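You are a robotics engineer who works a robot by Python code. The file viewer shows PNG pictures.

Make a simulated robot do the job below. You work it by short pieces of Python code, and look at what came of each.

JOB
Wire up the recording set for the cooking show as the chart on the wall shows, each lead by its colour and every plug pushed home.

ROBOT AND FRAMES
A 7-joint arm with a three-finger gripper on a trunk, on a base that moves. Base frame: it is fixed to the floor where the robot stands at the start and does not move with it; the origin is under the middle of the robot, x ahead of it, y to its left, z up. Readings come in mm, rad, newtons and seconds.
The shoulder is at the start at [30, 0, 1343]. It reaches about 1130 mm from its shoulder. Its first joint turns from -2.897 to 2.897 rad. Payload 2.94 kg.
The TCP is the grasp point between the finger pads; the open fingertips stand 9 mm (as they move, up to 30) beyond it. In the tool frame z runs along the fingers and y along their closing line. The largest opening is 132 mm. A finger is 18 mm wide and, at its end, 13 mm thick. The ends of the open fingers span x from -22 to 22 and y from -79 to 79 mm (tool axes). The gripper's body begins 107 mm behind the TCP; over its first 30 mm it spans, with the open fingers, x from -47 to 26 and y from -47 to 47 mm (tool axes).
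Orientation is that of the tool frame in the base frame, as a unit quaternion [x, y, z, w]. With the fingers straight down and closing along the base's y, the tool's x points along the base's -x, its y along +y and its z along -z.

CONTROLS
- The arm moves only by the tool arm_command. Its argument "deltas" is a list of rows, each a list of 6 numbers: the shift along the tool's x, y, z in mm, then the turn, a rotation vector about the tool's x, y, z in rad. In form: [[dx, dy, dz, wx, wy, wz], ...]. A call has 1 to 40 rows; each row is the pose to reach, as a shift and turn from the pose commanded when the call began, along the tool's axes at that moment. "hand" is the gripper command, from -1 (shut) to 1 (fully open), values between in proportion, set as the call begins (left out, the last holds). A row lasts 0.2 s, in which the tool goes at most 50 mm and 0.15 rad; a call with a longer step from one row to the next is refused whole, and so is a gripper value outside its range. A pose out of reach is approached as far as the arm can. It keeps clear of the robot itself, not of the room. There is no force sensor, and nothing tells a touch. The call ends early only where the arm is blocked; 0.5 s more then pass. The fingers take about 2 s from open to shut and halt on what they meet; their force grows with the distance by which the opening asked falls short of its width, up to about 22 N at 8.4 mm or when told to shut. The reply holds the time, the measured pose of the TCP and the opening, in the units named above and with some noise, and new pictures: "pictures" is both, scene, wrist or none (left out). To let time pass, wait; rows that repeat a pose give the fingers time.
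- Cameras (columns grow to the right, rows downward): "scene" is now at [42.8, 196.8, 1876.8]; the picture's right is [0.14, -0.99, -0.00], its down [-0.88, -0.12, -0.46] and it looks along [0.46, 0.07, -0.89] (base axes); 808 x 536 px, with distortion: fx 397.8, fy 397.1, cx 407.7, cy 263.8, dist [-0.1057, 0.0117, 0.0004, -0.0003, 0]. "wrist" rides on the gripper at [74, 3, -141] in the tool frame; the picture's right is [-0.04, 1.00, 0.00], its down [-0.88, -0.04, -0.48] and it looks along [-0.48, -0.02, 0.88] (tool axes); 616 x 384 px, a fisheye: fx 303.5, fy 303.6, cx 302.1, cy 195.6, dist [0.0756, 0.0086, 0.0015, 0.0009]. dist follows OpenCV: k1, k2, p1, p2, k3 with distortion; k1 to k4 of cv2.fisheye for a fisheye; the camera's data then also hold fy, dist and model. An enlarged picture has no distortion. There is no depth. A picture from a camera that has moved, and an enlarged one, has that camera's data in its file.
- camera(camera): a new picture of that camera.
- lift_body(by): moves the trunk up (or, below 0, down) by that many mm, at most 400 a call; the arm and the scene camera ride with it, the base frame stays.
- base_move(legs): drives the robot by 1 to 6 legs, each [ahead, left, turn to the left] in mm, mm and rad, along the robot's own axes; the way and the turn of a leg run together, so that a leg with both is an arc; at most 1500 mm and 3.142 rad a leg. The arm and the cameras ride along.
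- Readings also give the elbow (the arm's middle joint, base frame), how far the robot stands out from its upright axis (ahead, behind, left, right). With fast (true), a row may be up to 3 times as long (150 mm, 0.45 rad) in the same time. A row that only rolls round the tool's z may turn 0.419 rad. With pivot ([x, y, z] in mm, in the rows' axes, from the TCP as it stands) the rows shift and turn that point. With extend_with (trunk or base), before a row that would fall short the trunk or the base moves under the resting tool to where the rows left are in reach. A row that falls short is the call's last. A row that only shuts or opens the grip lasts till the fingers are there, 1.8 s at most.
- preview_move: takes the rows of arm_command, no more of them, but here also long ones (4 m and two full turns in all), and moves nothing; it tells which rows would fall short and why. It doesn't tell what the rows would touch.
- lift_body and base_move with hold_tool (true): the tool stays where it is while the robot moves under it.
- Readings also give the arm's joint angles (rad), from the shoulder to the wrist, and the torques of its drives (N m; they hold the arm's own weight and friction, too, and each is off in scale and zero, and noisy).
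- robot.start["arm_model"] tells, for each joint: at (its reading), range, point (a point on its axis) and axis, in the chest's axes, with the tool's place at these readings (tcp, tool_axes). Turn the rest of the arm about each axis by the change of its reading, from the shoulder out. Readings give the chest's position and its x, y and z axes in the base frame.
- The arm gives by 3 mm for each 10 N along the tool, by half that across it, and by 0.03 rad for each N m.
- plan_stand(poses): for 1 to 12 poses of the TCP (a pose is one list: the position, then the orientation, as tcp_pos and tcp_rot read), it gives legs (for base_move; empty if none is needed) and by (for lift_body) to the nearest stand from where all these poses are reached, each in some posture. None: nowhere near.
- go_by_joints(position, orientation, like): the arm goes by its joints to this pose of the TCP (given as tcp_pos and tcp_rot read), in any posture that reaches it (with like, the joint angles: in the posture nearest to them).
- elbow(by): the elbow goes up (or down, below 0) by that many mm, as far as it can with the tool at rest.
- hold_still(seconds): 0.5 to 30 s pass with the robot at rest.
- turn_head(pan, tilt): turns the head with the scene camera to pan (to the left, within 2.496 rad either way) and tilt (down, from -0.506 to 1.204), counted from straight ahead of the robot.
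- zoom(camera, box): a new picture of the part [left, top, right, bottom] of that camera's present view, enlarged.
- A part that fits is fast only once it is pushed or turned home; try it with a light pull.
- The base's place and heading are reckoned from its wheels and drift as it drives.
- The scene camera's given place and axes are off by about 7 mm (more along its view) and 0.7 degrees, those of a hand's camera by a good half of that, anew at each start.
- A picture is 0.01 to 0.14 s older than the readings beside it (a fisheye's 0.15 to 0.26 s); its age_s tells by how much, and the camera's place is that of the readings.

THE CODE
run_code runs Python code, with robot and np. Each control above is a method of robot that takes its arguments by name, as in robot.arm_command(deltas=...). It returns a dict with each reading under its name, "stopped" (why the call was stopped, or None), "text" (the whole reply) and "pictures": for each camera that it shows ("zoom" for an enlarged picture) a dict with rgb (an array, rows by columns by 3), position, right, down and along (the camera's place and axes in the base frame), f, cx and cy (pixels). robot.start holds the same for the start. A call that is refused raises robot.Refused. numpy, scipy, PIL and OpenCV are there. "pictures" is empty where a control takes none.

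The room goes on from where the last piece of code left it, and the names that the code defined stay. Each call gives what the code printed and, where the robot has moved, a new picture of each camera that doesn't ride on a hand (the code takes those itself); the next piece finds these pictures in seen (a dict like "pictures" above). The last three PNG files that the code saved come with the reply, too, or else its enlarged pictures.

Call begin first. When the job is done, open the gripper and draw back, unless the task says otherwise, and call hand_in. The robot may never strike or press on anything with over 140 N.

Request:
begin()

```text
The code runs in /workdir/runs/start0.
time_s: 0.0
tcp_pos: [393.6, -357.5, 1217.0]
tcp_rot: [-0.001, 1.0, 0.001, -0.001]
width: 131.7
joint angles: [0.782, 0.065, 0.506, 1.73, 0.002, 0.84, -0.784]
joint torques: [0.73, -30.49, -23.99, -14.26, 0.06, 0.02, 0.05]
elbow: [150.8, -119.1, 1732.4]
trunk travel left (down, up): [-407.0, 133.0]
robot x, y, heading: [1.6, -3.3, -0.0]
stands out: [459.0, 270.0, 279.0, 447.0]
chest position: [3.8, -2.4, 1341.4]
chest axes: [[1.0, 0.0, -0.003], [0.0, 1.0, 0.0015], [0.003, -0.0015, 1.0]]
head pan, tilt: [0.141, 1.087]
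at 0 s; pictures: scene
```

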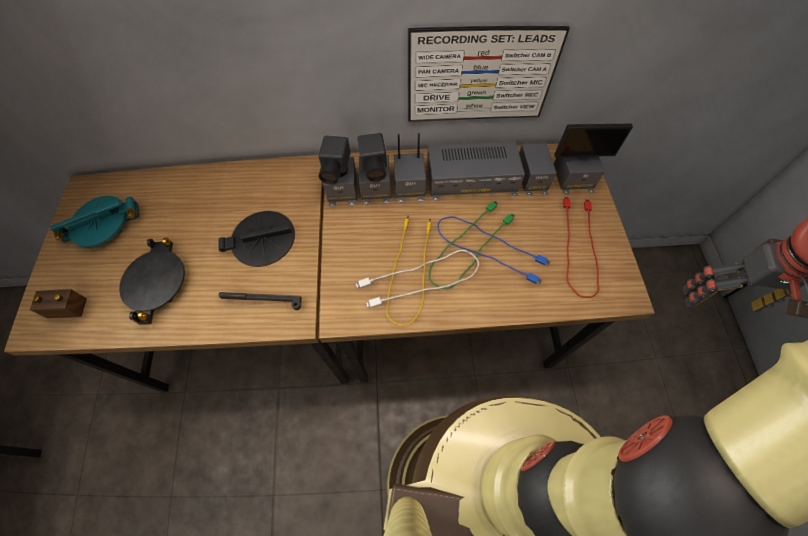

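```python
import json
print({k:(v if k!='pictures' else list(v.keys())) for k,v in robot.start.items()})
from PIL import Image
def sv(p,name):
    Image.fromarray(p['rgb']).save(name)
r=robot.zoom(camera='scene',box=[395,15,580,130]); sv(r['pictures']['zoom'],'z1.png')
r=robot.zoom(camera='scene',box=[310,115,480,225]); sv(r['pictures']['zoom'],'z2.png')
r=robot.zoom(camera='scene',box=[470,110,640,225]); sv(r['pictures']['zoom'],'z3.png')
print({k:v for k,v in r['pictures']['zoom'].items() if k!='rgb'}, r['pictures']['zoom']['rgb'].shape)
```

```text
{'stopped': None, 'text': 'time_s: 0.0\ntcp_pos: [393.6, -357.5, 1217.0]\ntcp_rot: [-0.001, 1.0, 0.001, -0.001]\nwidth: 131.7\njoint angles: [0.782, 0.065, 0.506, 1.73, 0.002, 0.84, -0.784]\njoint torques: [0.73, -30.49, -23.99, -14.26, 0.06, 0.02, 0.05]\nelbow: [150.8, -119.1, 1732.4]\ntrunk travel left (down, up): [-407.0, 133.0]\nrobot x, y, heading: [1.6, -3.3, -0.0]\nstands out: [459.0, 270.0, 279.0, 447.0]\nchest position: [3.8, -2.4, 1341.4]\nchest axes: [[1.0, 0.0, -0.003], [0.0, 1.0, 0.0015], [0.003, -0.0015, 1.0]]\nhead pan, tilt: [0.141, 1.087]', 'time_s': 0.0, 'tcp_pos': [393.6, -357.5, 1217.0], 'tcp_rot': [-0.001, 1.0, 0.001, -0.001], 'width': 131.7, 'joint angles': [0.782, 0.065, 0.506, 1.73, 0.002, 0.84, -0.784], 'joint torques': [0.73, -30.49, -23.99, -14.26, 0.06, 0.02, 0.05], 'elbow': [150.8, -119.1, 1732.4], 'trunk travel left (down, up)': [-407.0, 133.0], 'robot x, y, heading': [1.6, -3.3, -0.0], 'stands out': [459.0, 270.0, 279.0, 447.0], 'chest position': [3.8, -2.4, 1341.4], 'chest axes': [[1.0, 0.0, -0.003], [0.0, 1.0, 0.0015], [0.003, -0.0015, 1.0]], 'head pan, tilt': [0.141, 1.087], 'pictures': ['scene', 'wrist'], 'arm_model': {'at': [0.78261, 0.06545, 0.5058, 1.72945, 0.0014, 0.83898, -0.78348],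 'range': [[-2.86234, 2.86234], [-1.46608, 2.05949], [-0.45379, 1.65806], [0.03491, 2.56563], [-2.86234, 2.86234], [-2.00713, 2.00713], [-3.00197, 3.00197]], 'point': [[26.5, 1.8, -176.8], [25.9, 2.0, 1.2], [35.6, -8.0, 224.3], [145.7, -117.6, 390.4], [235.3, -206.6, 333.7], [384.2, -354.4, 147.2], [384.5, -354.6, 77.2]], 'axis': [[0.003, -0.0015, -1.0], [0.7051, 0.7091, 0.0011], [0.7051, 0.7091, 0.0011], [0.7051, 0.7091, 0.0011], [0.5304, -0.5264, -0.6645], [0.7057, 0.7085, 0.0021], [0.005, -0.0021, -1.0]], 'slides': [False, False, False, False, False, False, False], 'tcp': [385.5, -355.0, -120.8], 'tool_axes': [[-1.0, 0.0, -0.005], [0.0, 1.0, -0.0021], [0.005, -0.0021, -1.0]]}}
{'position': array([  42.8,  196.8, 1876.8]), 'right': array([ 0.1415, -0.9899, -0.0019]), 'down': array([-0.8775, -0.1245, -0.4631]), 'along': array([ 0.4582,  0.0672, -0.8863]), 'f': 1726.5, 'cx': -265.7, 'cy': 708.2, 'age_s': 0.031} (539, 808, 3)
at 0 s; pictures: z1.png, z2.png, z3.png
```

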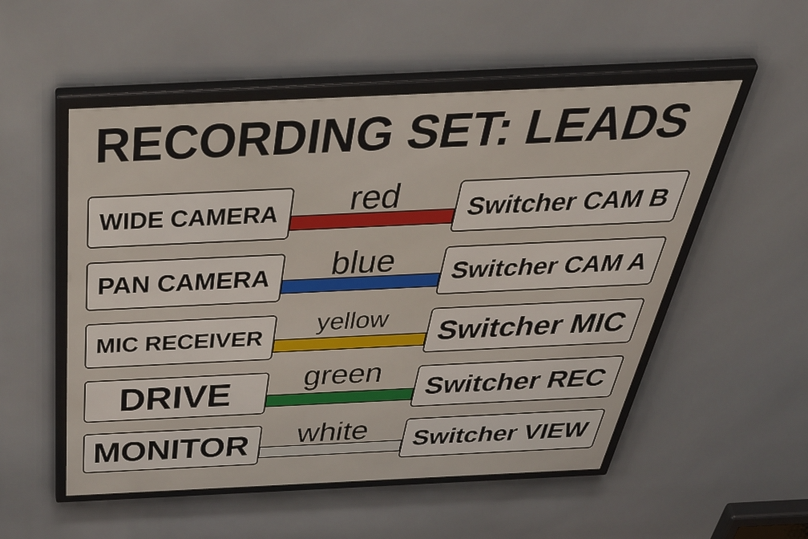

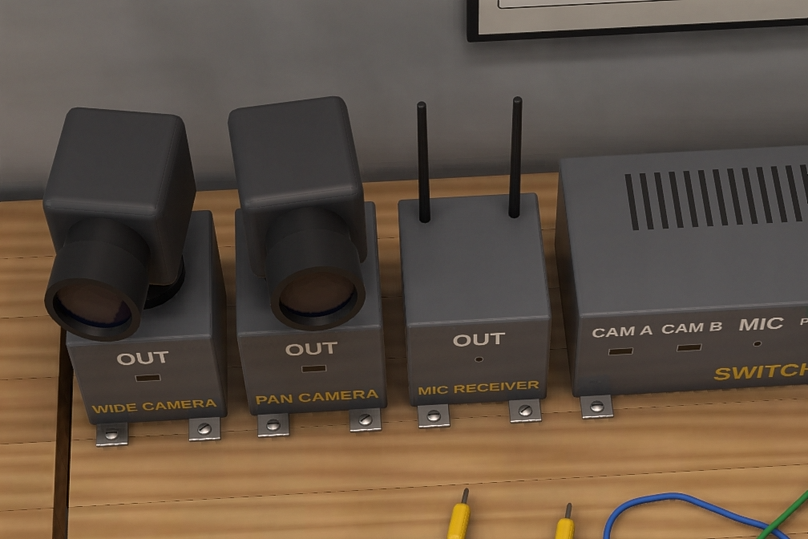

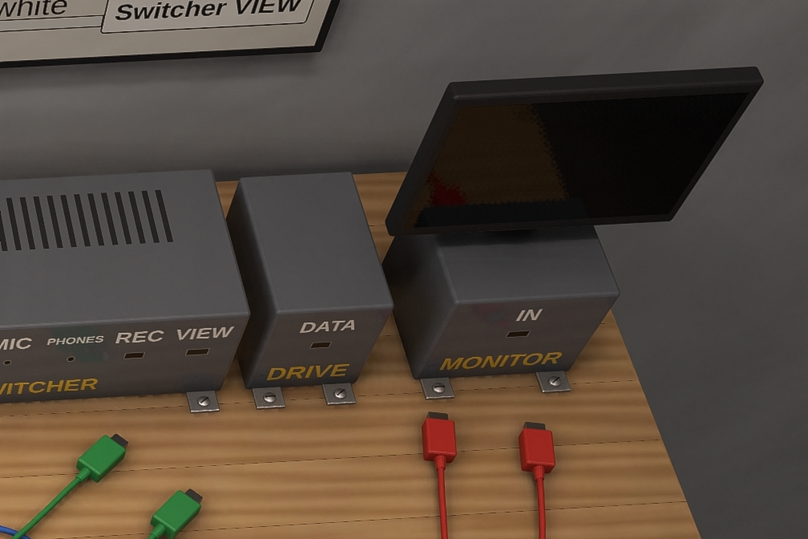

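```python
r=robot.zoom(camera='scene',box=[345,190,615,340]); sv(r['pictures']['zoom'],'z1.png')
r=robot.zoom(camera='scene',box=[400,200,535,300]); sv(r['pictures']['zoom'],'z2.png')
r=robot.camera(camera='wrist'); sv(r['pictures']['wrist'],'w.png')
print({k:v for k,v in r['pictures']['wrist'].items() if k!='rgb'})
print({k:v for k,v in robot.start['pictures']['scene'].items() if k!='rgb'})
```

```text
{'position': array([ 319.3, -355.6, 1357.2]), 'right': array([4.300e-02, 9.991e-01, 3.000e-04]), 'down': array([ 0.8794, -0.0381,  0.4747]), 'along': array([ 0.4743, -0.0202, -0.8801]), 'f': 303.5, 'cx': 302.1, 'cy': 195.6, 'fy': 303.6, 'dist': array([0.0756, 0.0086, 0.0015, 0.0009]), 'model': 'fisheye', 'age_s': 0.183}
{'position': array([  42.8,  196.8, 1876.8]), 'right': array([ 0.1415, -0.9899, -0.0019]), 'down': array([-0.8775, -0.1245, -0.4631]), 'along': array([ 0.4582,  0.0672, -0.8863]), 'f': 397.8, 'cx': 407.7, 'cy': 263.8, 'fy': 397.1, 'dist': array([-0.1057,  0.0117,  0.0004, -0.0003,  0.    ]), 'model': 'radial', 'age_s': 0.031}
at 0 s; pictures: z1.png, z2.png, w.png
```

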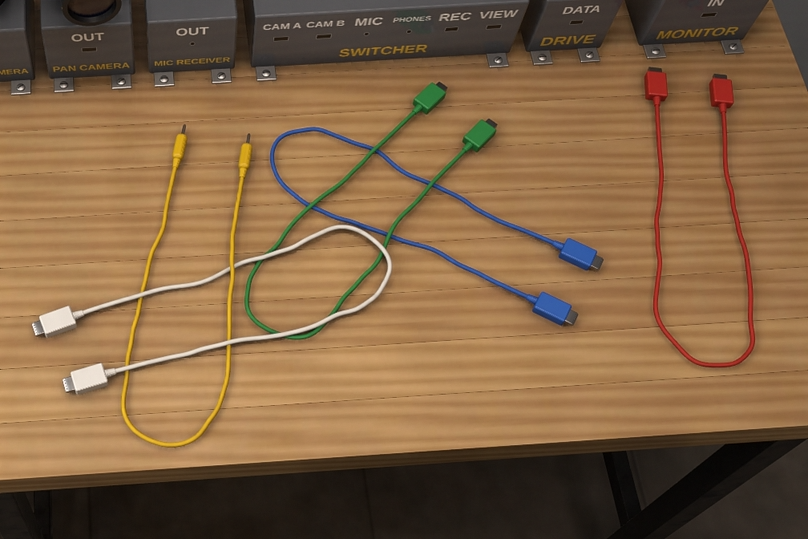

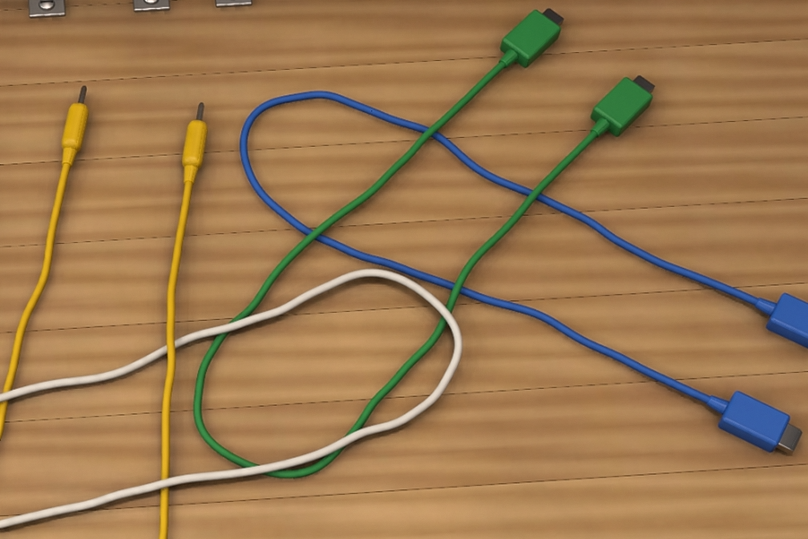

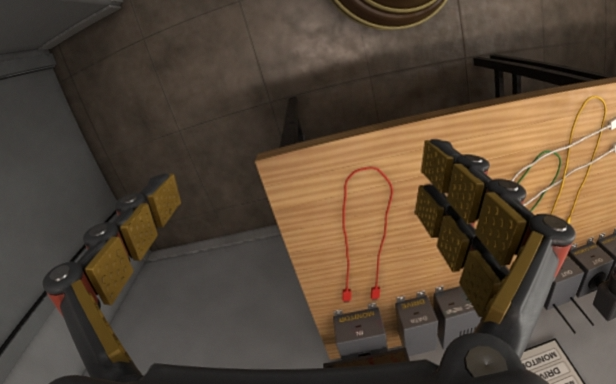

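```python
lib = r'''
import numpy as np, cv2
from PIL import Image, ImageDraw
from scipy.spatial.transform import Rotation as Rot
np.set_printoptions(precision=2, suppress=True, linewidth=150)
def sv(p,name,rot=False,scale=1):
    a=p['rgb'] if isinstance(p,dict) else p
    if rot: a=a[::-1,::-1]
    im=Image.fromarray(np.ascontiguousarray(a))
    if scale!=1: im=im.resize((int(im.width*scale),int(im.height*scale)),Image.LANCZOS)
    im.save(name)
def camR(p):
    M=np.stack([p['right'],p['down'],p['along']],1).astype(float)
    U,S,Vt=np.linalg.svd(M); return U@Vt
def Kof(p):
    return np.array([[p['f'],0,p['cx']],[0,p.get('fy',p['f']),p['cy']],[0,0,1.]])
def ray_c(p,uv):
    uv=np.array(uv,float).reshape(-1,1,2); K=Kof(p); m=p.get('model')
    if m=='fisheye': n=cv2.fisheye.undistortPoints(uv,K,np.array(p['dist'],float))
    elif m=='radial': n=cv2.undistortPointsIter(uv,K,np.array(p['dist'],float),None,None,(3,50,1e-9))
    else: n=cv2.undistortPoints(uv,K,None)
    n=n.reshape(-1,2); d=np.c_[n,np.ones(len(n))]
    return d/np.linalg.norm(d,axis=1,keepdims=True)
def ray(p,uv):
    d=ray_c(p,uv)@camR(p).T
    return d[0] if np.ndim(uv)==1 else d
def proj(p,X):
    X1=np.array(X,float).reshape(-1,3)
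    c=(X1-np.array(p['position']))@camR(p); K=Kof(p); m=p.get('model')
    if m=='fisheye':
        r=np.hypot(c[:,0],c[:,1]); th=np.arctan2(r,c[:,2]); k=p['dist']
        td=th*(1+k[0]*th**2+k[1]*th**4+k[2]*th**6+k[3]*th**8); s=td/np.maximum(r,1e-9)
        uv=np.c_[c[:,0]*s*K[0,0]+K[0,2],c[:,1]*s*K[1,1]+K[1,2]]
    else:
        uv,_=cv2.projectPoints(c.reshape(-1,1,3),np.zeros(3),np.zeros(3),K,np.array(p['dist'],float) if m=='radial' else None); uv=uv.reshape(-1,2)
    return uv[0] if np.ndim(X)==1 else uv
def onplane(p,uv,val,ax=2):
    d=ray(p,uv); o=np.array(p['position'],float)
    t=(val-o[ax])/d[...,ax]
    return o+d*np.asarray(t)[...,None]
def tri(obs):
    A=np.zeros((3,3)); b=np.zeros(3); L=[]
    for p,uv in obs:
        d=ray(p,uv); o=np.array(p['position'],float); M=np.eye(3)-np.outer(d,d); A+=M; b+=M@o; L.append((o,M))
    X=np.linalg.solve(A,b)
    return X,np.array([np.linalg.norm(M@(X-o)) for o,M in L])
'''
open('lib.py','w').write(lib); exec(lib)
S0=robot.start['pictures']['scene']; W0=r['pictures']['wrist']
for n,a,b in [('red1',(566.5,203),(347,295)),('red2',(588,206),(376,292)),('corner',(654,313),(256,157))]:
    print(n,tri([(S0,a),(W0,b)]))
for n,a,b in [('red1',(566.5,203),(376,292)),('red2',(588,206),(347,295))]:
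    print(n,tri([(S0,a),(W0,b)]))
print(r.keys())
```

```text
red1 (array([ 965.32, -250.72,  744.5 ]), array([12.42, 12.42]))
red2 (array([ 783.18, -227.79,  937.75]), array([9.4, 9.4]))
corner (array([ 516.08, -447.45,  842.66]), array([2.7, 2.7]))
red1 (array([ 863.37, -201.17,  851.79]), array([0.85, 0.85]))
red2 (array([ 862.52, -271.68,  854.36]), array([0.78, 0.78]))
dict_keys(['stopped', 'text', 'taken', 'pictures'])
at 0 s; pictures: none, as the robot has not moved
```

```python
print(r['taken'])
for n,uv in dict(tab_fl=(318,339),tab_fr=(654,313),tab_bl=(322,155),wide_foot=(333,204),sw_footL=(436,197),sw_footR=(514,194),mon_foot=(590,189),
  y1=(406,222),y2=(429,225),g1=(491,206),g2=(508,219),b1=(541,259),b2=(533,278),w1=(363,283),w2=(374,302),r1=(566.5,203),r2=(588,206),
  yloop=(403,325),rloop=(585,297)).items():
    print(n,onplane(S0,uv,848))
print(robot.plan_stand(poses=[[870,-200,860,0,1,0,0],[900,250,900,0,0.966,0,0.259],[900,-250,900,0,0.966,0,0.259]]))
```

```text
tab_fl [315.61 480.43 848.  ]
tab_fr [ 516.53 -444.19  848.  ]
tab_bl [954.35 628.59 848.  ]
wide_foot [754.68 541.22 848.  ]
sw_footL [827.52 219.11 848.  ]
sw_footR [877.23 -31.13 848.  ]
mon_foot [ 939.18 -287.02  848.  ]
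y1 [718.56 300.67 848.  ]
y2 [717.58 228.97 848.  ]
g1 [817.7   41.81 848.  ]
g2 [775.53 -13.33 848.  ]
b1 [ 646.34 -115.06  848.  ]
b2 [579.7  -90.76 848.  ]
w1 [495.53 392.22 848.  ]
w2 [442.55 350.66 848.  ]
r1 [ 867.46 -203.09  848.  ]
r2 [ 866.66 -274.11  848.  ]
yloop [387.56 260.9  848.  ]
rloop [ 539.86 -241.52  848.  ]
{'stopped': None, 'text': 'legs: [[225.0, 0.0, 0.0]]\nby: 0.0', 'legs': [[225.0, 0.0, 0.0]], 'by': 0.0, 'pictures': {}}
at 0 s; pictures: scene
```

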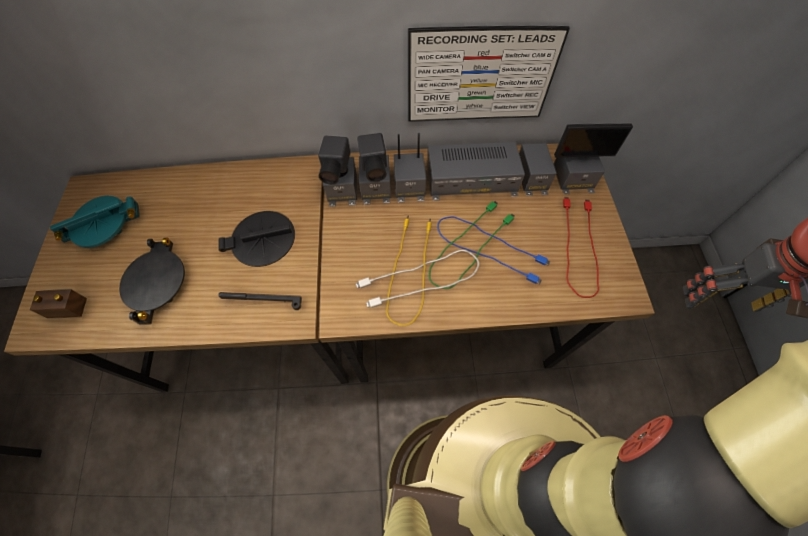

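```python
r=robot.base_move(legs=[[0,0,0.214],[70,-40,0]])
print(r['text'])
```

```text
time_s: 2.1
tcp_pos: [530.5, -291.7, 1220.5]
tcp_rot: [-0.106, 0.994, 0.0, 0.001]
width: 131.7
joint angles: [0.785, 0.058, 0.506, 1.735, 0.002, 0.84, -0.785]
joint torques: [0.15, -29.47, -23.86, -14.03, 0.03, -0.06, 0.11]
elbow: [247.2, -111.2, 1732.3]
trunk travel left (down, up): [-407.0, 133.0]
robot x, y, heading: [77.0, -25.2, 0.211]
stands out: [454.0, 274.0, 282.0, 445.0]
chest position: [77.6, -22.5, 1343.6]
chest axes: [[0.9776, 0.2104, -0.0011], [-0.2104, 0.9776, 0.0003], [0.0011, 0.0, 1.0]]
head pan, tilt: [0.141, 1.087]
at 2 s; pictures: scene
```

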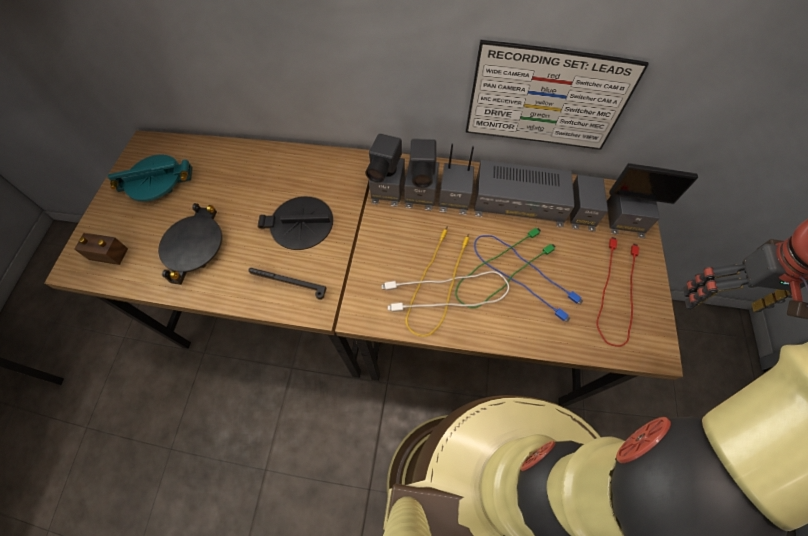

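```python
lib2 = r'''
TH=0.214
RT=Rot.from_euler('z',TH).as_matrix()   # table axes (u,v,z) in base frame
def T2B(p): return np.array(p,float)@RT.T
def B2T(p): return np.array(p,float)@RT
R0=np.array([[-1,0,0],[0,1,0],[0,0,-1.]])
def ori(yaw=0,tilt=0,roll=0):
    "tool axes in table frame; degrees; tilt>0: fingers point forward"
    return Rot.from_euler('z',yaw,degrees=True).as_matrix()@Rot.from_euler('x',roll,degrees=True).as_matrix()@Rot.from_euler('y',-tilt,degrees=True).as_matrix()@R0
ST={}
def upd(r):
    if 'tcp_pos' in r:
        ST['r']=r; ST['p']=B2T(r['tcp_pos']); ST['R']=RT.T@Rot.from_quat(r['tcp_rot']).as_matrix()
    return r
def angs(R):
    e=Rot.from_matrix(R@R0.T).as_euler('ZXY',degrees=True); return np.array([e[0],-e[2],e[1]])
def status():
    r=ST['r']; print('p',ST['p'],'yaw,tilt,roll',angs(ST['R']),'w',r['width'],'q',r['joint angles'],'stop',r['stopped'],'t',r['time_s'])
def tp(p):
    q=dict(p)
    for k in ('position','right','down','along'): q[k]=B2T(p[k])
    return q
def cam(c='wrist'): return tp(robot.camera(camera=c)['pictures'][c])
def zm(c,box): return tp(robot.zoom(camera=c,box=[float(b) for b in box])['pictures']['zoom'])
def rows_to(p0,R0_,way,step,rstep):
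    rows=[]; pa,Ra=p0,R0_
    for pb,Rb in way:
        rv=Rot.from_matrix(Ra.T@Rb).as_rotvec()
        n=max(1,int(np.ceil(max(np.linalg.norm(pb-pa)/step,np.linalg.norm(rv)/rstep))))
        for i in range(1,n+1):
            p=pa+(pb-pa)*i/n; R=Ra@Rot.from_rotvec(rv*i/n).as_matrix()
            rows.append((p,R))
        pa,Ra=pb,Rb
    return rows
def rel(p0,R0_,rows):
    return [[float(x) for x in np.r_[R0_.T@(p-p0),Rot.from_matrix(R0_.T@R).as_rotvec()]] for p,R in rows]
def sync():
    ST['cp']=ST['p'].copy(); ST['cR']=ST['R'].copy()
def path(way,hand=None,step=30,rstep=0.12,hold=1,quiet=False):
    "way: list of (p,R) in table frame; dead-reckoned from the commanded pose"
    way=[(np.array(p,float),R) for p,R in way]
    rows=rows_to(ST['cp'],ST['cR'],way,step,rstep); rows+= [rows[-1]]*hold
    while rows:
        ch,rows=rows[:40],rows[40:]
        kw={} if hand is None else dict(hand=float(hand))
        r=upd(robot.arm_command(deltas=rel(ST['cp'],ST['cR'],ch),**kw))
        ST['cp'],ST['cR']=ch[-1][0].copy(),ch[-1][1].copy()
        if r['stopped']:
            print('STOPPED',r['stopped']); print(r['text']); sync(); break
    if not quiet: status()
    return r
def go(p=None,R=None,**k):
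    return path([(ST['cp'] if p is None else p, ST['cR'] if R is None else R)],**k)
def by(d,**k): return go(ST['cp']+np.array(d,float),**k)
def hw(w): return max(-1.,min(1.,w/66.-1))
def grip(w,n=4,quiet=False):
    r=upd(robot.arm_command(deltas=[[0.]*6]*n,hand=hw(w)))
    if not quiet: status()
    return r
def preview(way):
    rows=rel(ST['cp'],ST['cR'],[(np.array(p,float),R) for p,R in way])
    return robot.preview_move(deltas=rows)['text']
'''
open('lib2.py','w').write(lib2); exec(lib2)
upd(r); sync(); status()
grip(20)
w=cam(); sv(w,'w.png',rot=True,scale=1.5)
z=zm('scene',[670,225,808,330]); sv(z,'z1.png')
print(proj(z,ST['p']),proj(w,ST['p']))
```

```text
p [ 456.45 -397.71 1220.5 ] yaw,tilt,roll [-0.09  0.11 -0.01] w 131.7 q [0.785, 0.058, 0.506, 1.735, 0.002, 0.84, -0.785] stop None t 2.1
p [ 460.3  -397.42 1218.8 ] yaw,tilt,roll [-0.09 -0.    0.  ] w 20.4 q [0.784, 0.056, 0.504, 1.737, 0.002, 0.841, -0.785] stop None t 5.4
[276.1  370.52] [306.58 192.47]
at 5 s; pictures: scene, w.png, z1.png
```

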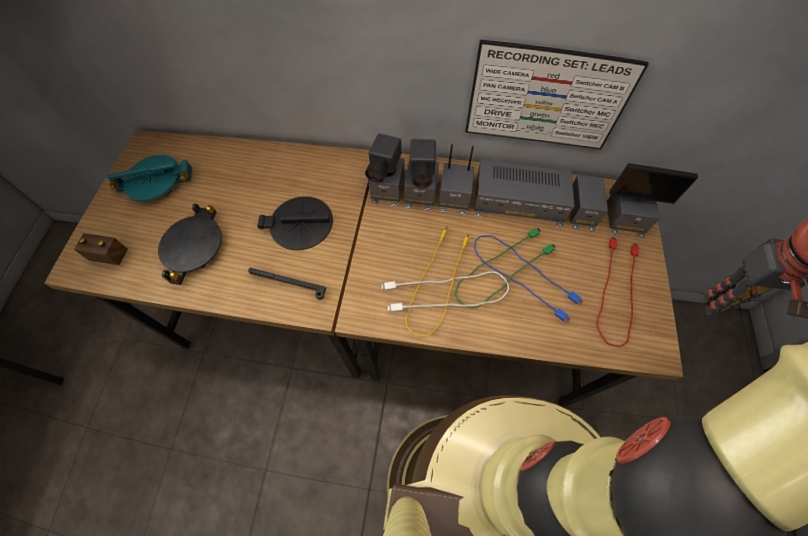

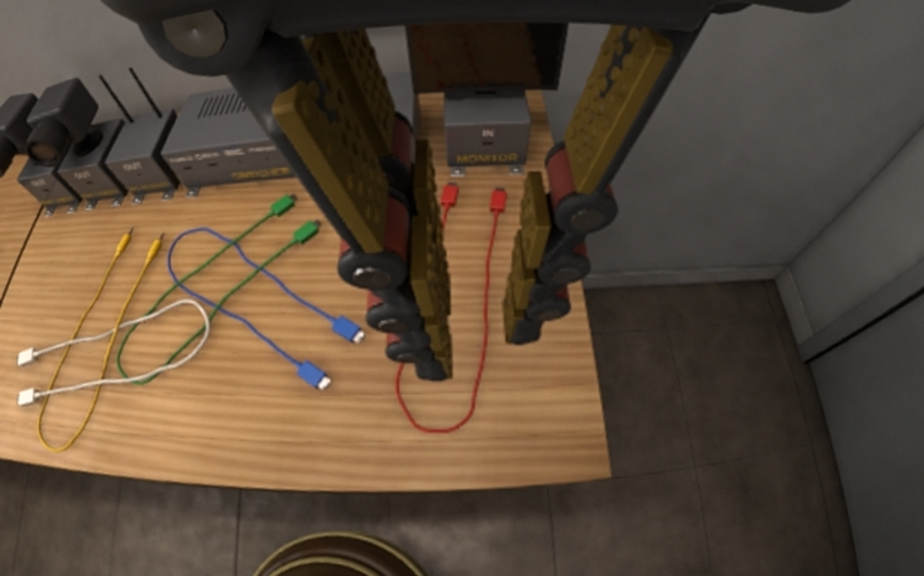

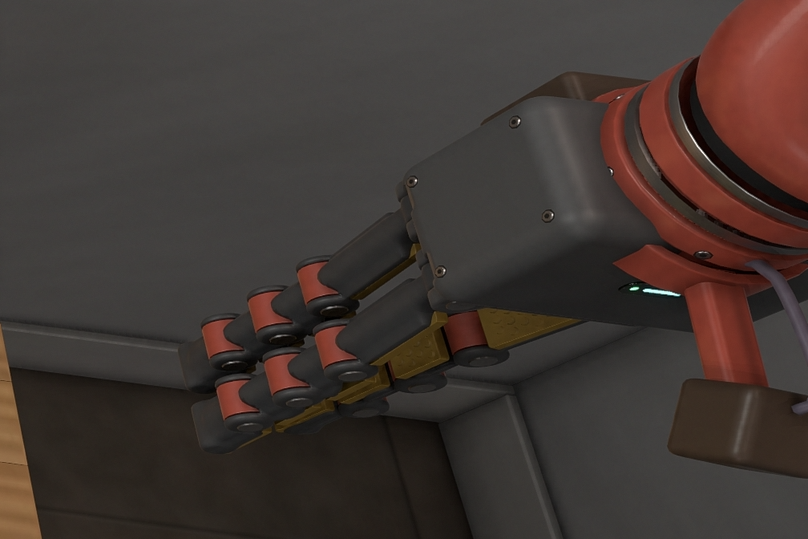

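```python
P=[];C=[];Q=[]
for i in range(10):
    r=upd(robot.hold_still(seconds=0.5)); w=cam()
    P.append(np.r_[ST['p'],angs(ST['R']),r['width'],r['chest position']]); C.append(np.r_[w['position'],w['along']*100]); Q.append(r['joint angles'])
print(np.array(P)); print(np.array(C)); print(np.array(Q)*1000)
print(r)
```

```text
[[ 460.63 -397.8  1218.5    -0.09    0.01    0.11   20.4    80.6   -23.8  1342.3 ]
 [ 460.63 -397.8  1218.5    -0.09   -0.      0.     20.4    80.6   -23.8  1342.3 ]
 [ 460.63 -397.8  1218.5    -0.09   -0.      0.     20.4    80.5   -23.8  1342.3 ]
 [ 460.63 -397.8  1218.5    -0.09   -0.      0.     20.4    80.5   -23.8  1342.3 ]
 [ 460.63 -397.8  1218.5    -0.09   -0.      0.     20.4    80.5   -23.8  1342.3 ]
 [ 460.63 -397.8  1218.5    -0.09   -0.      0.     20.4    80.5   -23.8  1342.3 ]
 [ 460.63 -397.8  1218.5    -0.09   -0.      0.     20.4    80.5   -23.8  1342.3 ]
 [ 460.63 -397.8  1218.5    -0.09   -0.      0.     20.4    80.5   -23.8  1342.3 ]
 [ 460.63 -397.8  1218.5    -0.09   -0.      0.     20.4    80.5   -23.8  1342.3 ]
 [ 460.63 -397.8  1218.5    -0.09   -0.      0.     20.4    80.5   -23.8  1342.3 ]]
[[ 386.31 -396.48 1359.6    47.44   -2.29  -88.  ]
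 [ 386.31 -396.48 1359.6    47.43   -2.3   -88.  ]
 [ 386.21 -396.46 1359.6    47.44   -2.3   -88.  ]
 [ 386.21 -396.46 1359.6    47.43   -2.3   -88.  ]
 [ 386.21 -396.46 1359.6    47.43   -2.3   -88.  ]
 [ 386.21 -396.46 1359.6    47.43   -2.3   -88.  ]
 [ 386.21 -396.46 1359.6    47.43   -2.3   -88.  ]
 [ 386.21 -396.46 1359.6    47.43   -2.3   -88.  ]
 [ 386.21 -396.46 1359.6    47.43   -2.3   -88.  ]
 [ 386.21 -396.46 1359.6    47.43   -2.3   -88.  ]]
[[ 784.   58.  504. 1735.    2.  841. -785.]
 [ 784.   58.  504. 1735.    2.  841. -785.]
 [ 784.   58.  504. 1735.    2.  841. -785.]
 [ 784.   58.  504. 1735.    2.  841. -785.]
 [ 784.   58.  504. 1735.    2.  841. -785.]
 [ 784.   58.  504. 1735.    2.  841. -785.]
 [ 784.   58.  504. 1735.    2.  841. -785.]
 [ 784.   58.  504. 1735.    2.  841. -785.]
 [ 784.   58.  504. 1735.    2.  841. -785.]
 [ 784.   58.  504. 1735.    2.  841. -785.]]
{'stopped': None, 'text': 'time_s: 10.5\ntcp_pos: [534.6, -290.9, 1218.5]\ntcp_rot: [-0.106, 0.994, 0.0, 0.0]\nwidth: 20.4\njoint angles: [0.784, 0.058, 0.504, 1.735, 0.002, 0.841, -0.785]\njoint torques: [0.6, -30.53, -24.22, -14.3, 0.04, -0.06, 0.06]\nelbow: [248.5, -109.2, 1731.5]\ntrunk travel left (down, up): [-407.0, 133.0]\nrobot x, y, heading: [76.8, -25.1, 0.211]\nstands out: [457.0, 274.0, 279.0, 423.0]\nchest position: [80.5, -23.8, 1342.3]\nchest axes: [[0.9776, 0.2103, -0.003], [-0.2103, 0.9776, 0.0015], [0.0033, -0.0008, 1.0]]\nhead pan, tilt: [0.141, 1.087]', 'time_s': 10.5, 'tcp_pos': [534.6, -290.9, 1218.5], 'tcp_rot': [-0.106, 0.994, 0.0, 0.0], 'width': 20.4, 'joint angles': [0.784, 0.058, 0.504, 1.735, 0.002, 0.841, -0.785], 'joint torques': [0.6, -30.53, -24.22, -14.3, 0.04, -0.06, 0.06], 'elbow': [248.5, -109.2, 1731.5], 'trunk travel left (down, up)': [-407.0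, 133.0], 'robot x, y, heading': [76.8, -25.1, 0.211], 'stands out': [457.0, 274.0, 279.0, 423.0], 'chest position': [80.5, -23.8, 1342.3], 'chest axes': [[0.9776, 0.2103, -0.003], [-0.2103, 0.9776, 0.0015], [0.0033, -0.0008, 1.0]], 'head pan, tilt': [0.141, 1.087], 'pictures': {}}
at 11 s; pictures: scene
```

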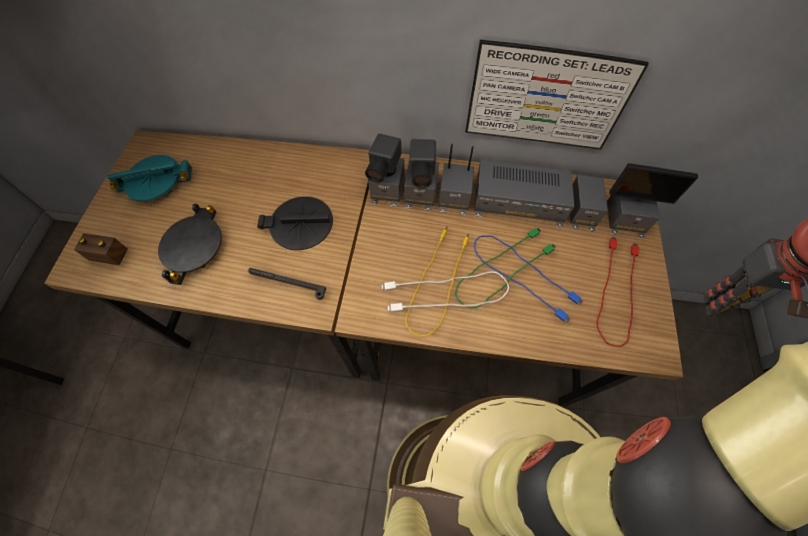

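```python
sync()
print(preview([([700,-420,1020],ori(0,30))]))
print(preview([([700,-420,1020],ori(0,0)),([850,-460,930],ori(0,0)),([850,0,930],ori(0,0)),([850,380,930],ori(0,0)),([850,380,930],ori(0,20))]))
print(preview([([700,-420,1020],ori(0,0)),([600,0,1000],ori(0,0)),([520,260,880],ori(110,0))]))
print(preview([([700,-420,1020],ori(0,0)),([550,-220,880],ori(-125,0))]))
```

```text
every row is in reach
would fall short: row 2, 4 (row 2: the arm is stretched; short by 5.0 mm and 0.0 rad; another posture of the arm reaches the last pose; with extend_with the robot looks for a place from which the rows are in reach)
every row is in reach
every row is in reach
at 11 s; pictures: scene
```

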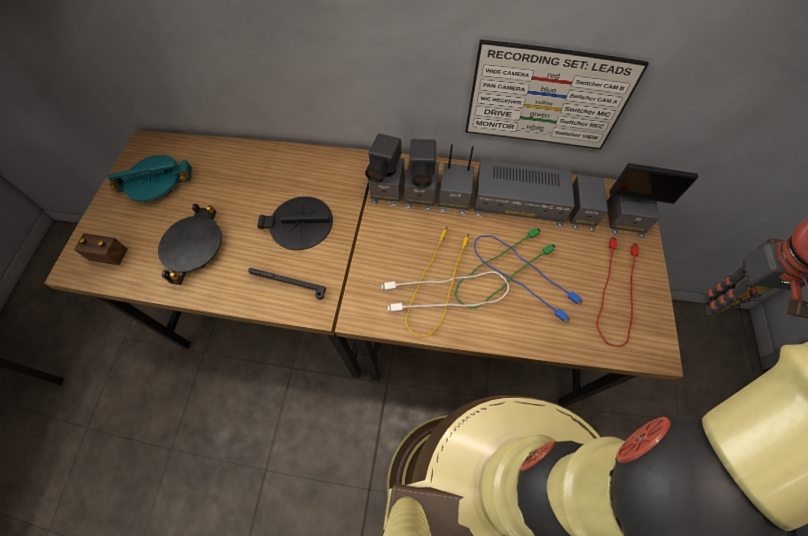

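```python
go([720,-420,1020],ori(0,30),hand=1,hold=3)
robot.hold_still(seconds=1)
V={}
V['a']=cam(); sv(V['a'],'w.png',rot=True,scale=1.5)
```

```text
p [ 717.86 -419.62 1019.8 ] yaw,tilt,roll [-0.2  29.86  0.23] w 132.2 q [0.665, 0.468, 0.843, 1.182, 0.974, 0.384, -1.534] stop None t 13.6
at 15 s; pictures: scene, w.png
```

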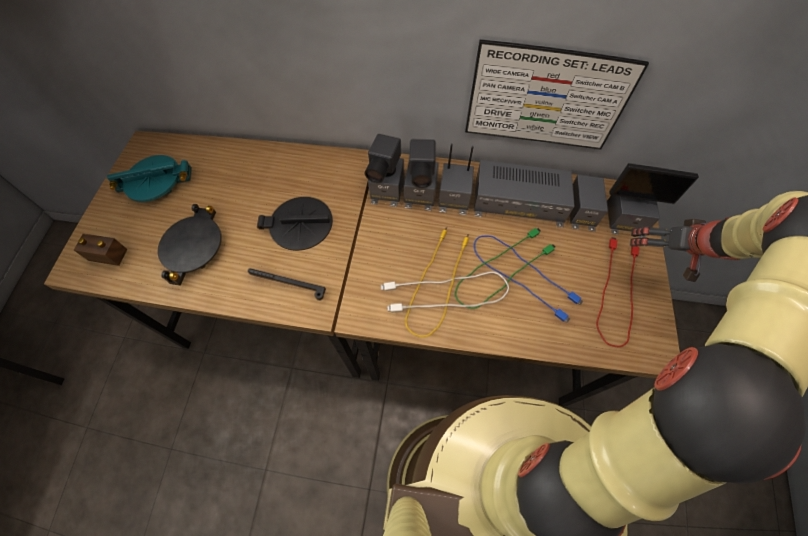

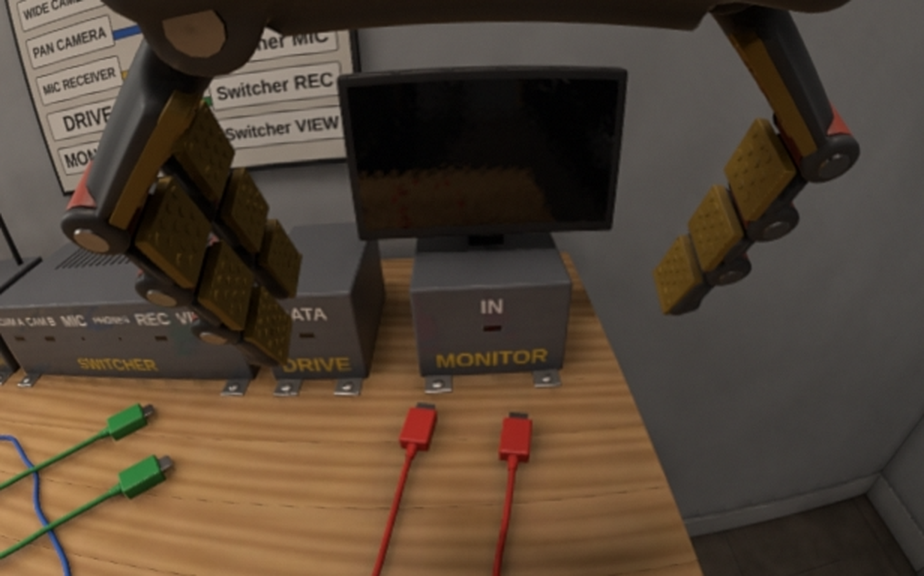

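```python
lib3=r'''
def flip(p):
    q=dict(p); H,W=p['rgb'].shape[:2]
    q['rgb']=np.ascontiguousarray(p['rgb'][::-1,::-1]); q['right']=-p['right']; q['down']=-p['down']; q['cx']=W-1-p['cx']; q['cy']=H-1-p['cy']; return q
def wz(X,k=6,w=None):
    "upright enlarged wrist picture round the point X (table frame)"
    if w is None: w=cam()
    c=proj(w,X); hx,hy=308/k,192/k
    c=np.clip(c,[hx,hy],[616-hx,384-hy])
    return flip(zm('wrist',[c[0]-hx,c[1]-hy,c[0]+hx,c[1]+hy]))
def sz(X,k=6):
    w=cam('scene'); c=proj(w,X); hx,hy=404/k,268/k
    c=np.clip(c,[hx,hy],[808-hx,536-hy])
    return zm('scene',[c[0]-hx,c[1]-hy,c[0]+hx,c[1]+hy])
def info(p): print({k:v for k,v in p.items() if k!='rgb'},p['rgb'].shape)
'''
open('lib3.py','w').write(lib3); exec(lib3)
w=V['a']
def unrot(u,v,s=1.5): return (615-((u+.5)/s-.5),383-((v+.5)/s-.5))
ft=onplane(w,unrot(490,374),848); print(ft)
pm=onplane(w,unrot(492,328),ft[0],0); print(pm)
pr=onplane(w,unrot(467,430),855); print(pr)
z=wz(pm,6); info(z); sv(z,'z1.png',scale=1.5)
z=wz(pr,3.5); info(z); sv(z,'z2.png',scale=1.5)
z=wz(onplane(w,unrot(135,450),855),4); info(z); sv(z,'z3.png',scale=1.5)
```

```text
[ 854.18 -438.74  848.  ]
[ 854.18 -440.11  895.37]
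[ 790.94 -417.97  855.  ]
{'position': array([ 583.24, -417.49, 1105.6 ]), 'right': array([-0.04, -1.  , -0.02]), 'down': array([-0.53,  0.04, -0.85]), 'along': array([ 0.85, -0.02, -0.53]), 'f': 1783.6, 'cx': 215.89999999999998, 'cy': 120.30000000000001, 'age_s': 0.187} (616, 616, 3)
{'position': array([ 583.24, -417.49, 1105.6 ]), 'right': array([-0.04, -1.  , -0.02]), 'down': array([-0.53,  0.04, -0.85]), 'along': array([ 0.85, -0.02, -0.53]), 'f': 968.9, 'cx': 313.5, 'cy': -33.5, 'age_s': 0.187} (616, 616, 3)
{'position': array([ 583.24, -417.49, 1105.6 ]), 'right': array([-0.04, -1.  , -0.02]), 'down': array([-0.53,  0.04, -0.85]), 'along': array([ 0.85, -0.02, -0.53]), 'f': 655.9, 'cx': 955.1, 'cy': -23.100000000000023, 'age_s': 0.187} (616, 616, 3)
at 15 s; pictures: z1.png, z2.png, z3.png
```

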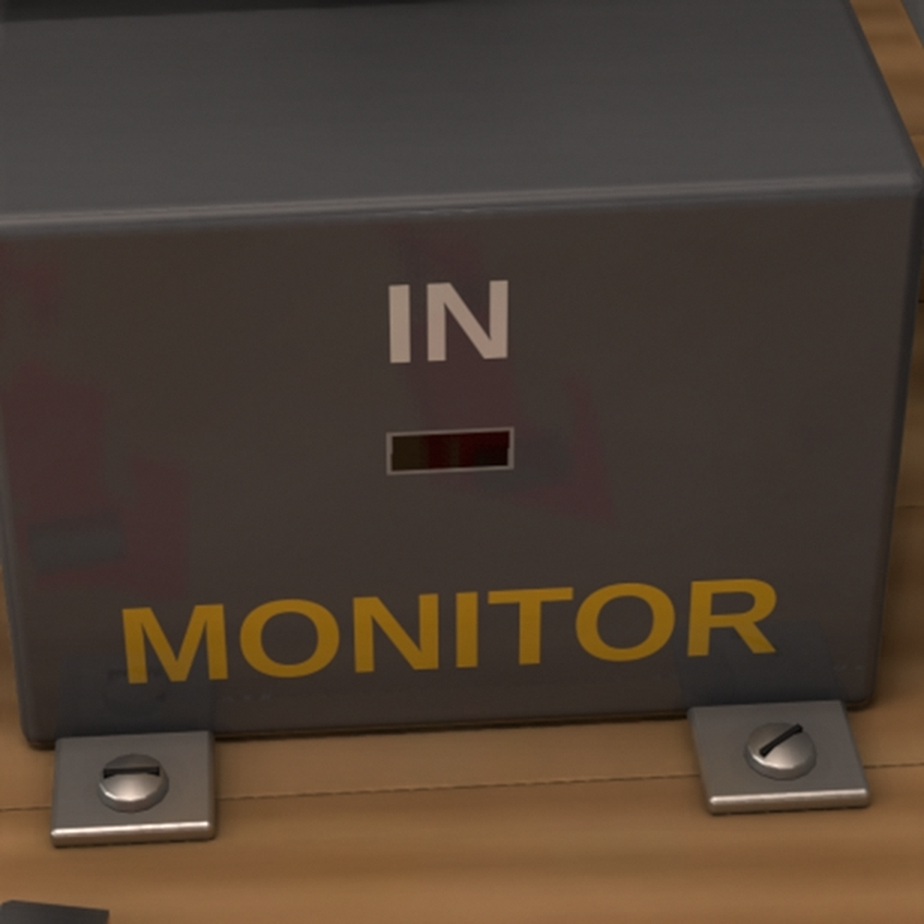

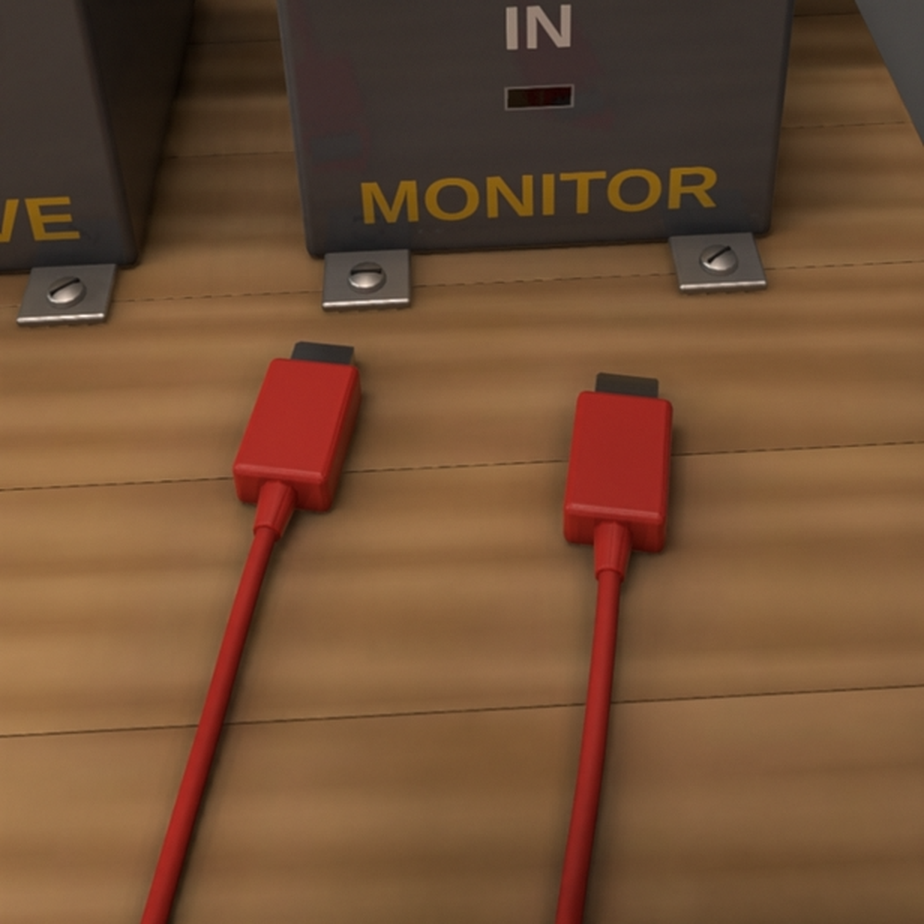

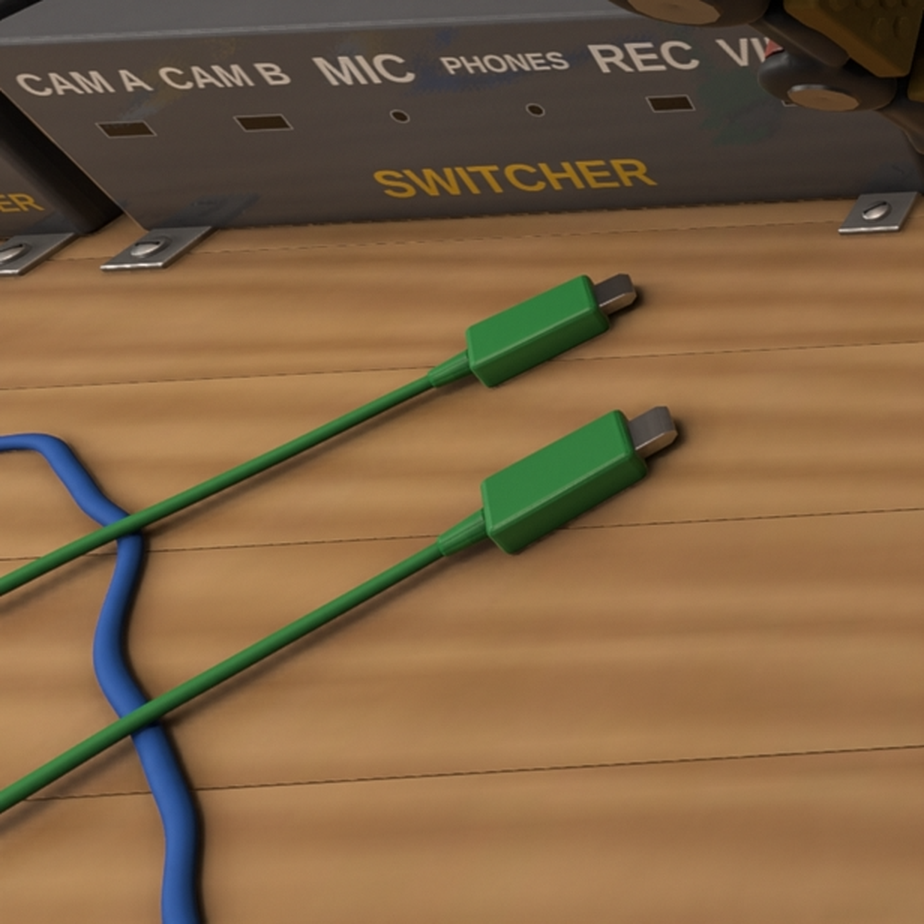

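```python
def settle(t=1.0): return upd(robot.hold_still(seconds=t))
SUR=[]
def shot(pts,k=4):
    settle(); w=cam(); out=[]
    for X in pts:
        z=wz(X,k,w); z['tp']=ST['p'].copy(); z['tR']=ST['R'].copy(); z['X']=np.array(X,float); z['view']=ST['r']['time_s']; SUR.append(z); out.append(z)
    return flip(w),out
go([780,-440,950],ori(0,40),hold=2)
w,o=shot([[854,-440,890]],4); z=wz([854,-440,895],9); sv(z,'z1.png',scale=1.5)
go([780,-310,950],ori(0,40),hold=2)
w,o=shot([[854,-310,890],[854,-440,890],[854,-200,890]],4); sv(o[0],'z2.png',scale=1.5)
go([780,-190,950],ori(0,40),hold=2)
w,o=shot([[854,-190,890],[854,-310,890],[854,-80,890]],4); sv(o[0],'z3.png',scale=1.5)
```

```text
p [ 777.81 -440.43  951.1 ] yaw,tilt,roll [-0.1  39.84 -0.13] w 132.2 q [0.668, 0.627, 1.065, 0.77, 1.356, 0.419, -1.883] stop None t 16.0
p [ 779.81 -310.69  950.7 ] yaw,tilt,roll [-0.1  39.84 -0.13] w 132.2 q [0.487, 0.382, 1.384, 0.752, 1.63, 0.305, -2.021] stop None t 18.7
p [ 779.62 -189.59  951.3 ] yaw,tilt,roll [ 0.01 39.84 -0.17] w 132.2 q [0.284, 0.243, 1.609, 0.689, 1.983, 0.195, -2.213] stop None t 21.2
at 22 s; pictures: scene, z1.png, z2.png, z3.png
```

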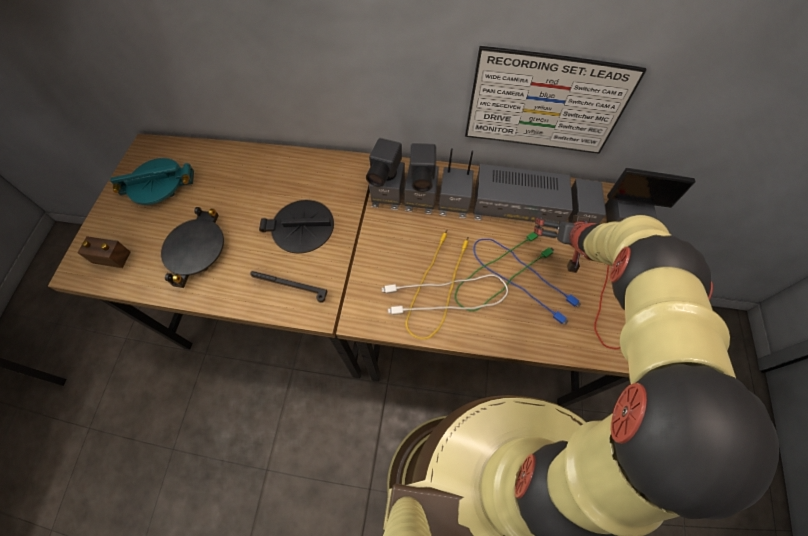

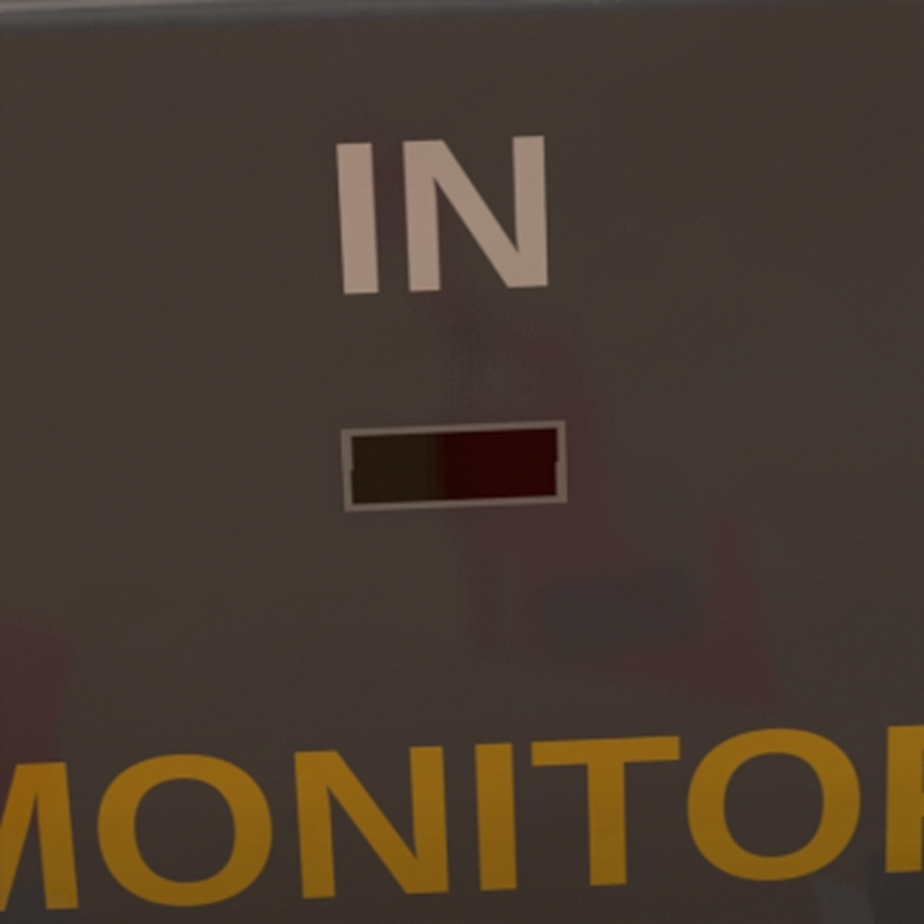

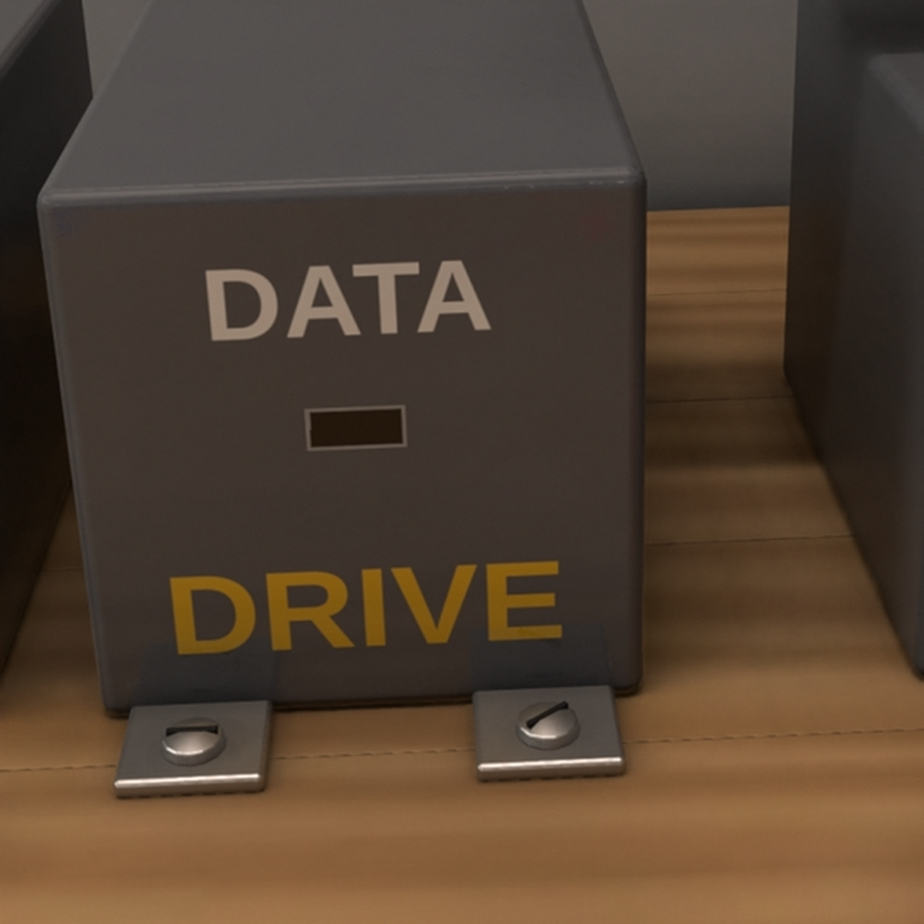

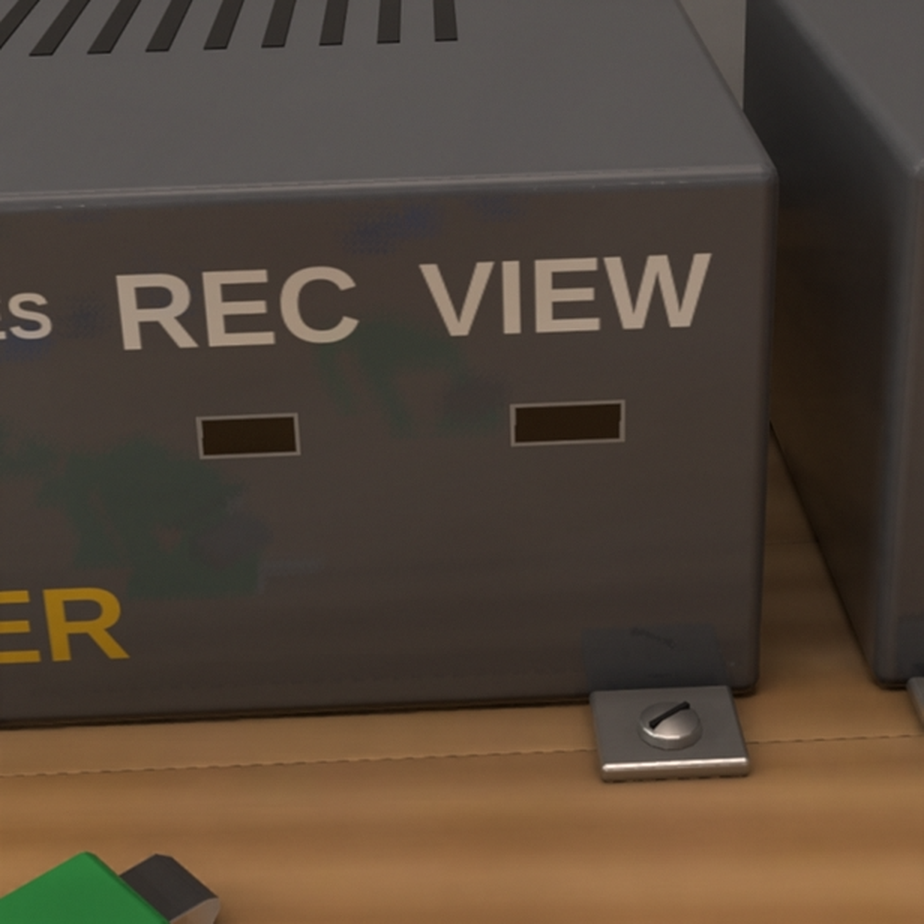

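```python
go([770,-190,960],ori(0,15),hold=2)
w,o=shot([[854,-190,890],[854,-310,890],[854,-80,890]],4)
go([770,-80,950],ori(0,20),hold=2)
w,o=shot([[854,-190,890],[854,20,890],[854,-80,890]],4); sv(o[2],'z1.png',scale=1.5)
go([770,20,950],ori(0,20),hold=2)
w,o=shot([[854,20,890],[854,-80,890],[854,140,890]],4); sv(o[0],'z2.png',scale=1.5); sv(w,'w.png',scale=1.5)
```

```text
p [ 770.48 -189.75  961.3 ] yaw,tilt,roll [ 0.12 15.02 -0.01] w 132.2 q [0.244, 1.03, -0.096, 1.759, 0.337, 0.199, -0.571] stop None t 25.0
p [772.98 -77.94 954.  ] yaw,tilt,roll [-0.3  19.77 -0.22] w 132.2 q [0.065, 0.853, 0.234, 1.679, 0.702, 0.031, -0.761] stop None t 27.8
p [770.34  22.93 952.1 ] yaw,tilt,roll [-0.22 20.29  0.18] w 132.2 q [-0.106, 1.066, -0.183, 1.911, 1.255, -0.037, -1.154] stop None t 30.9
at 32 s; pictures: scene, z1.png, z2.png, w.png
```

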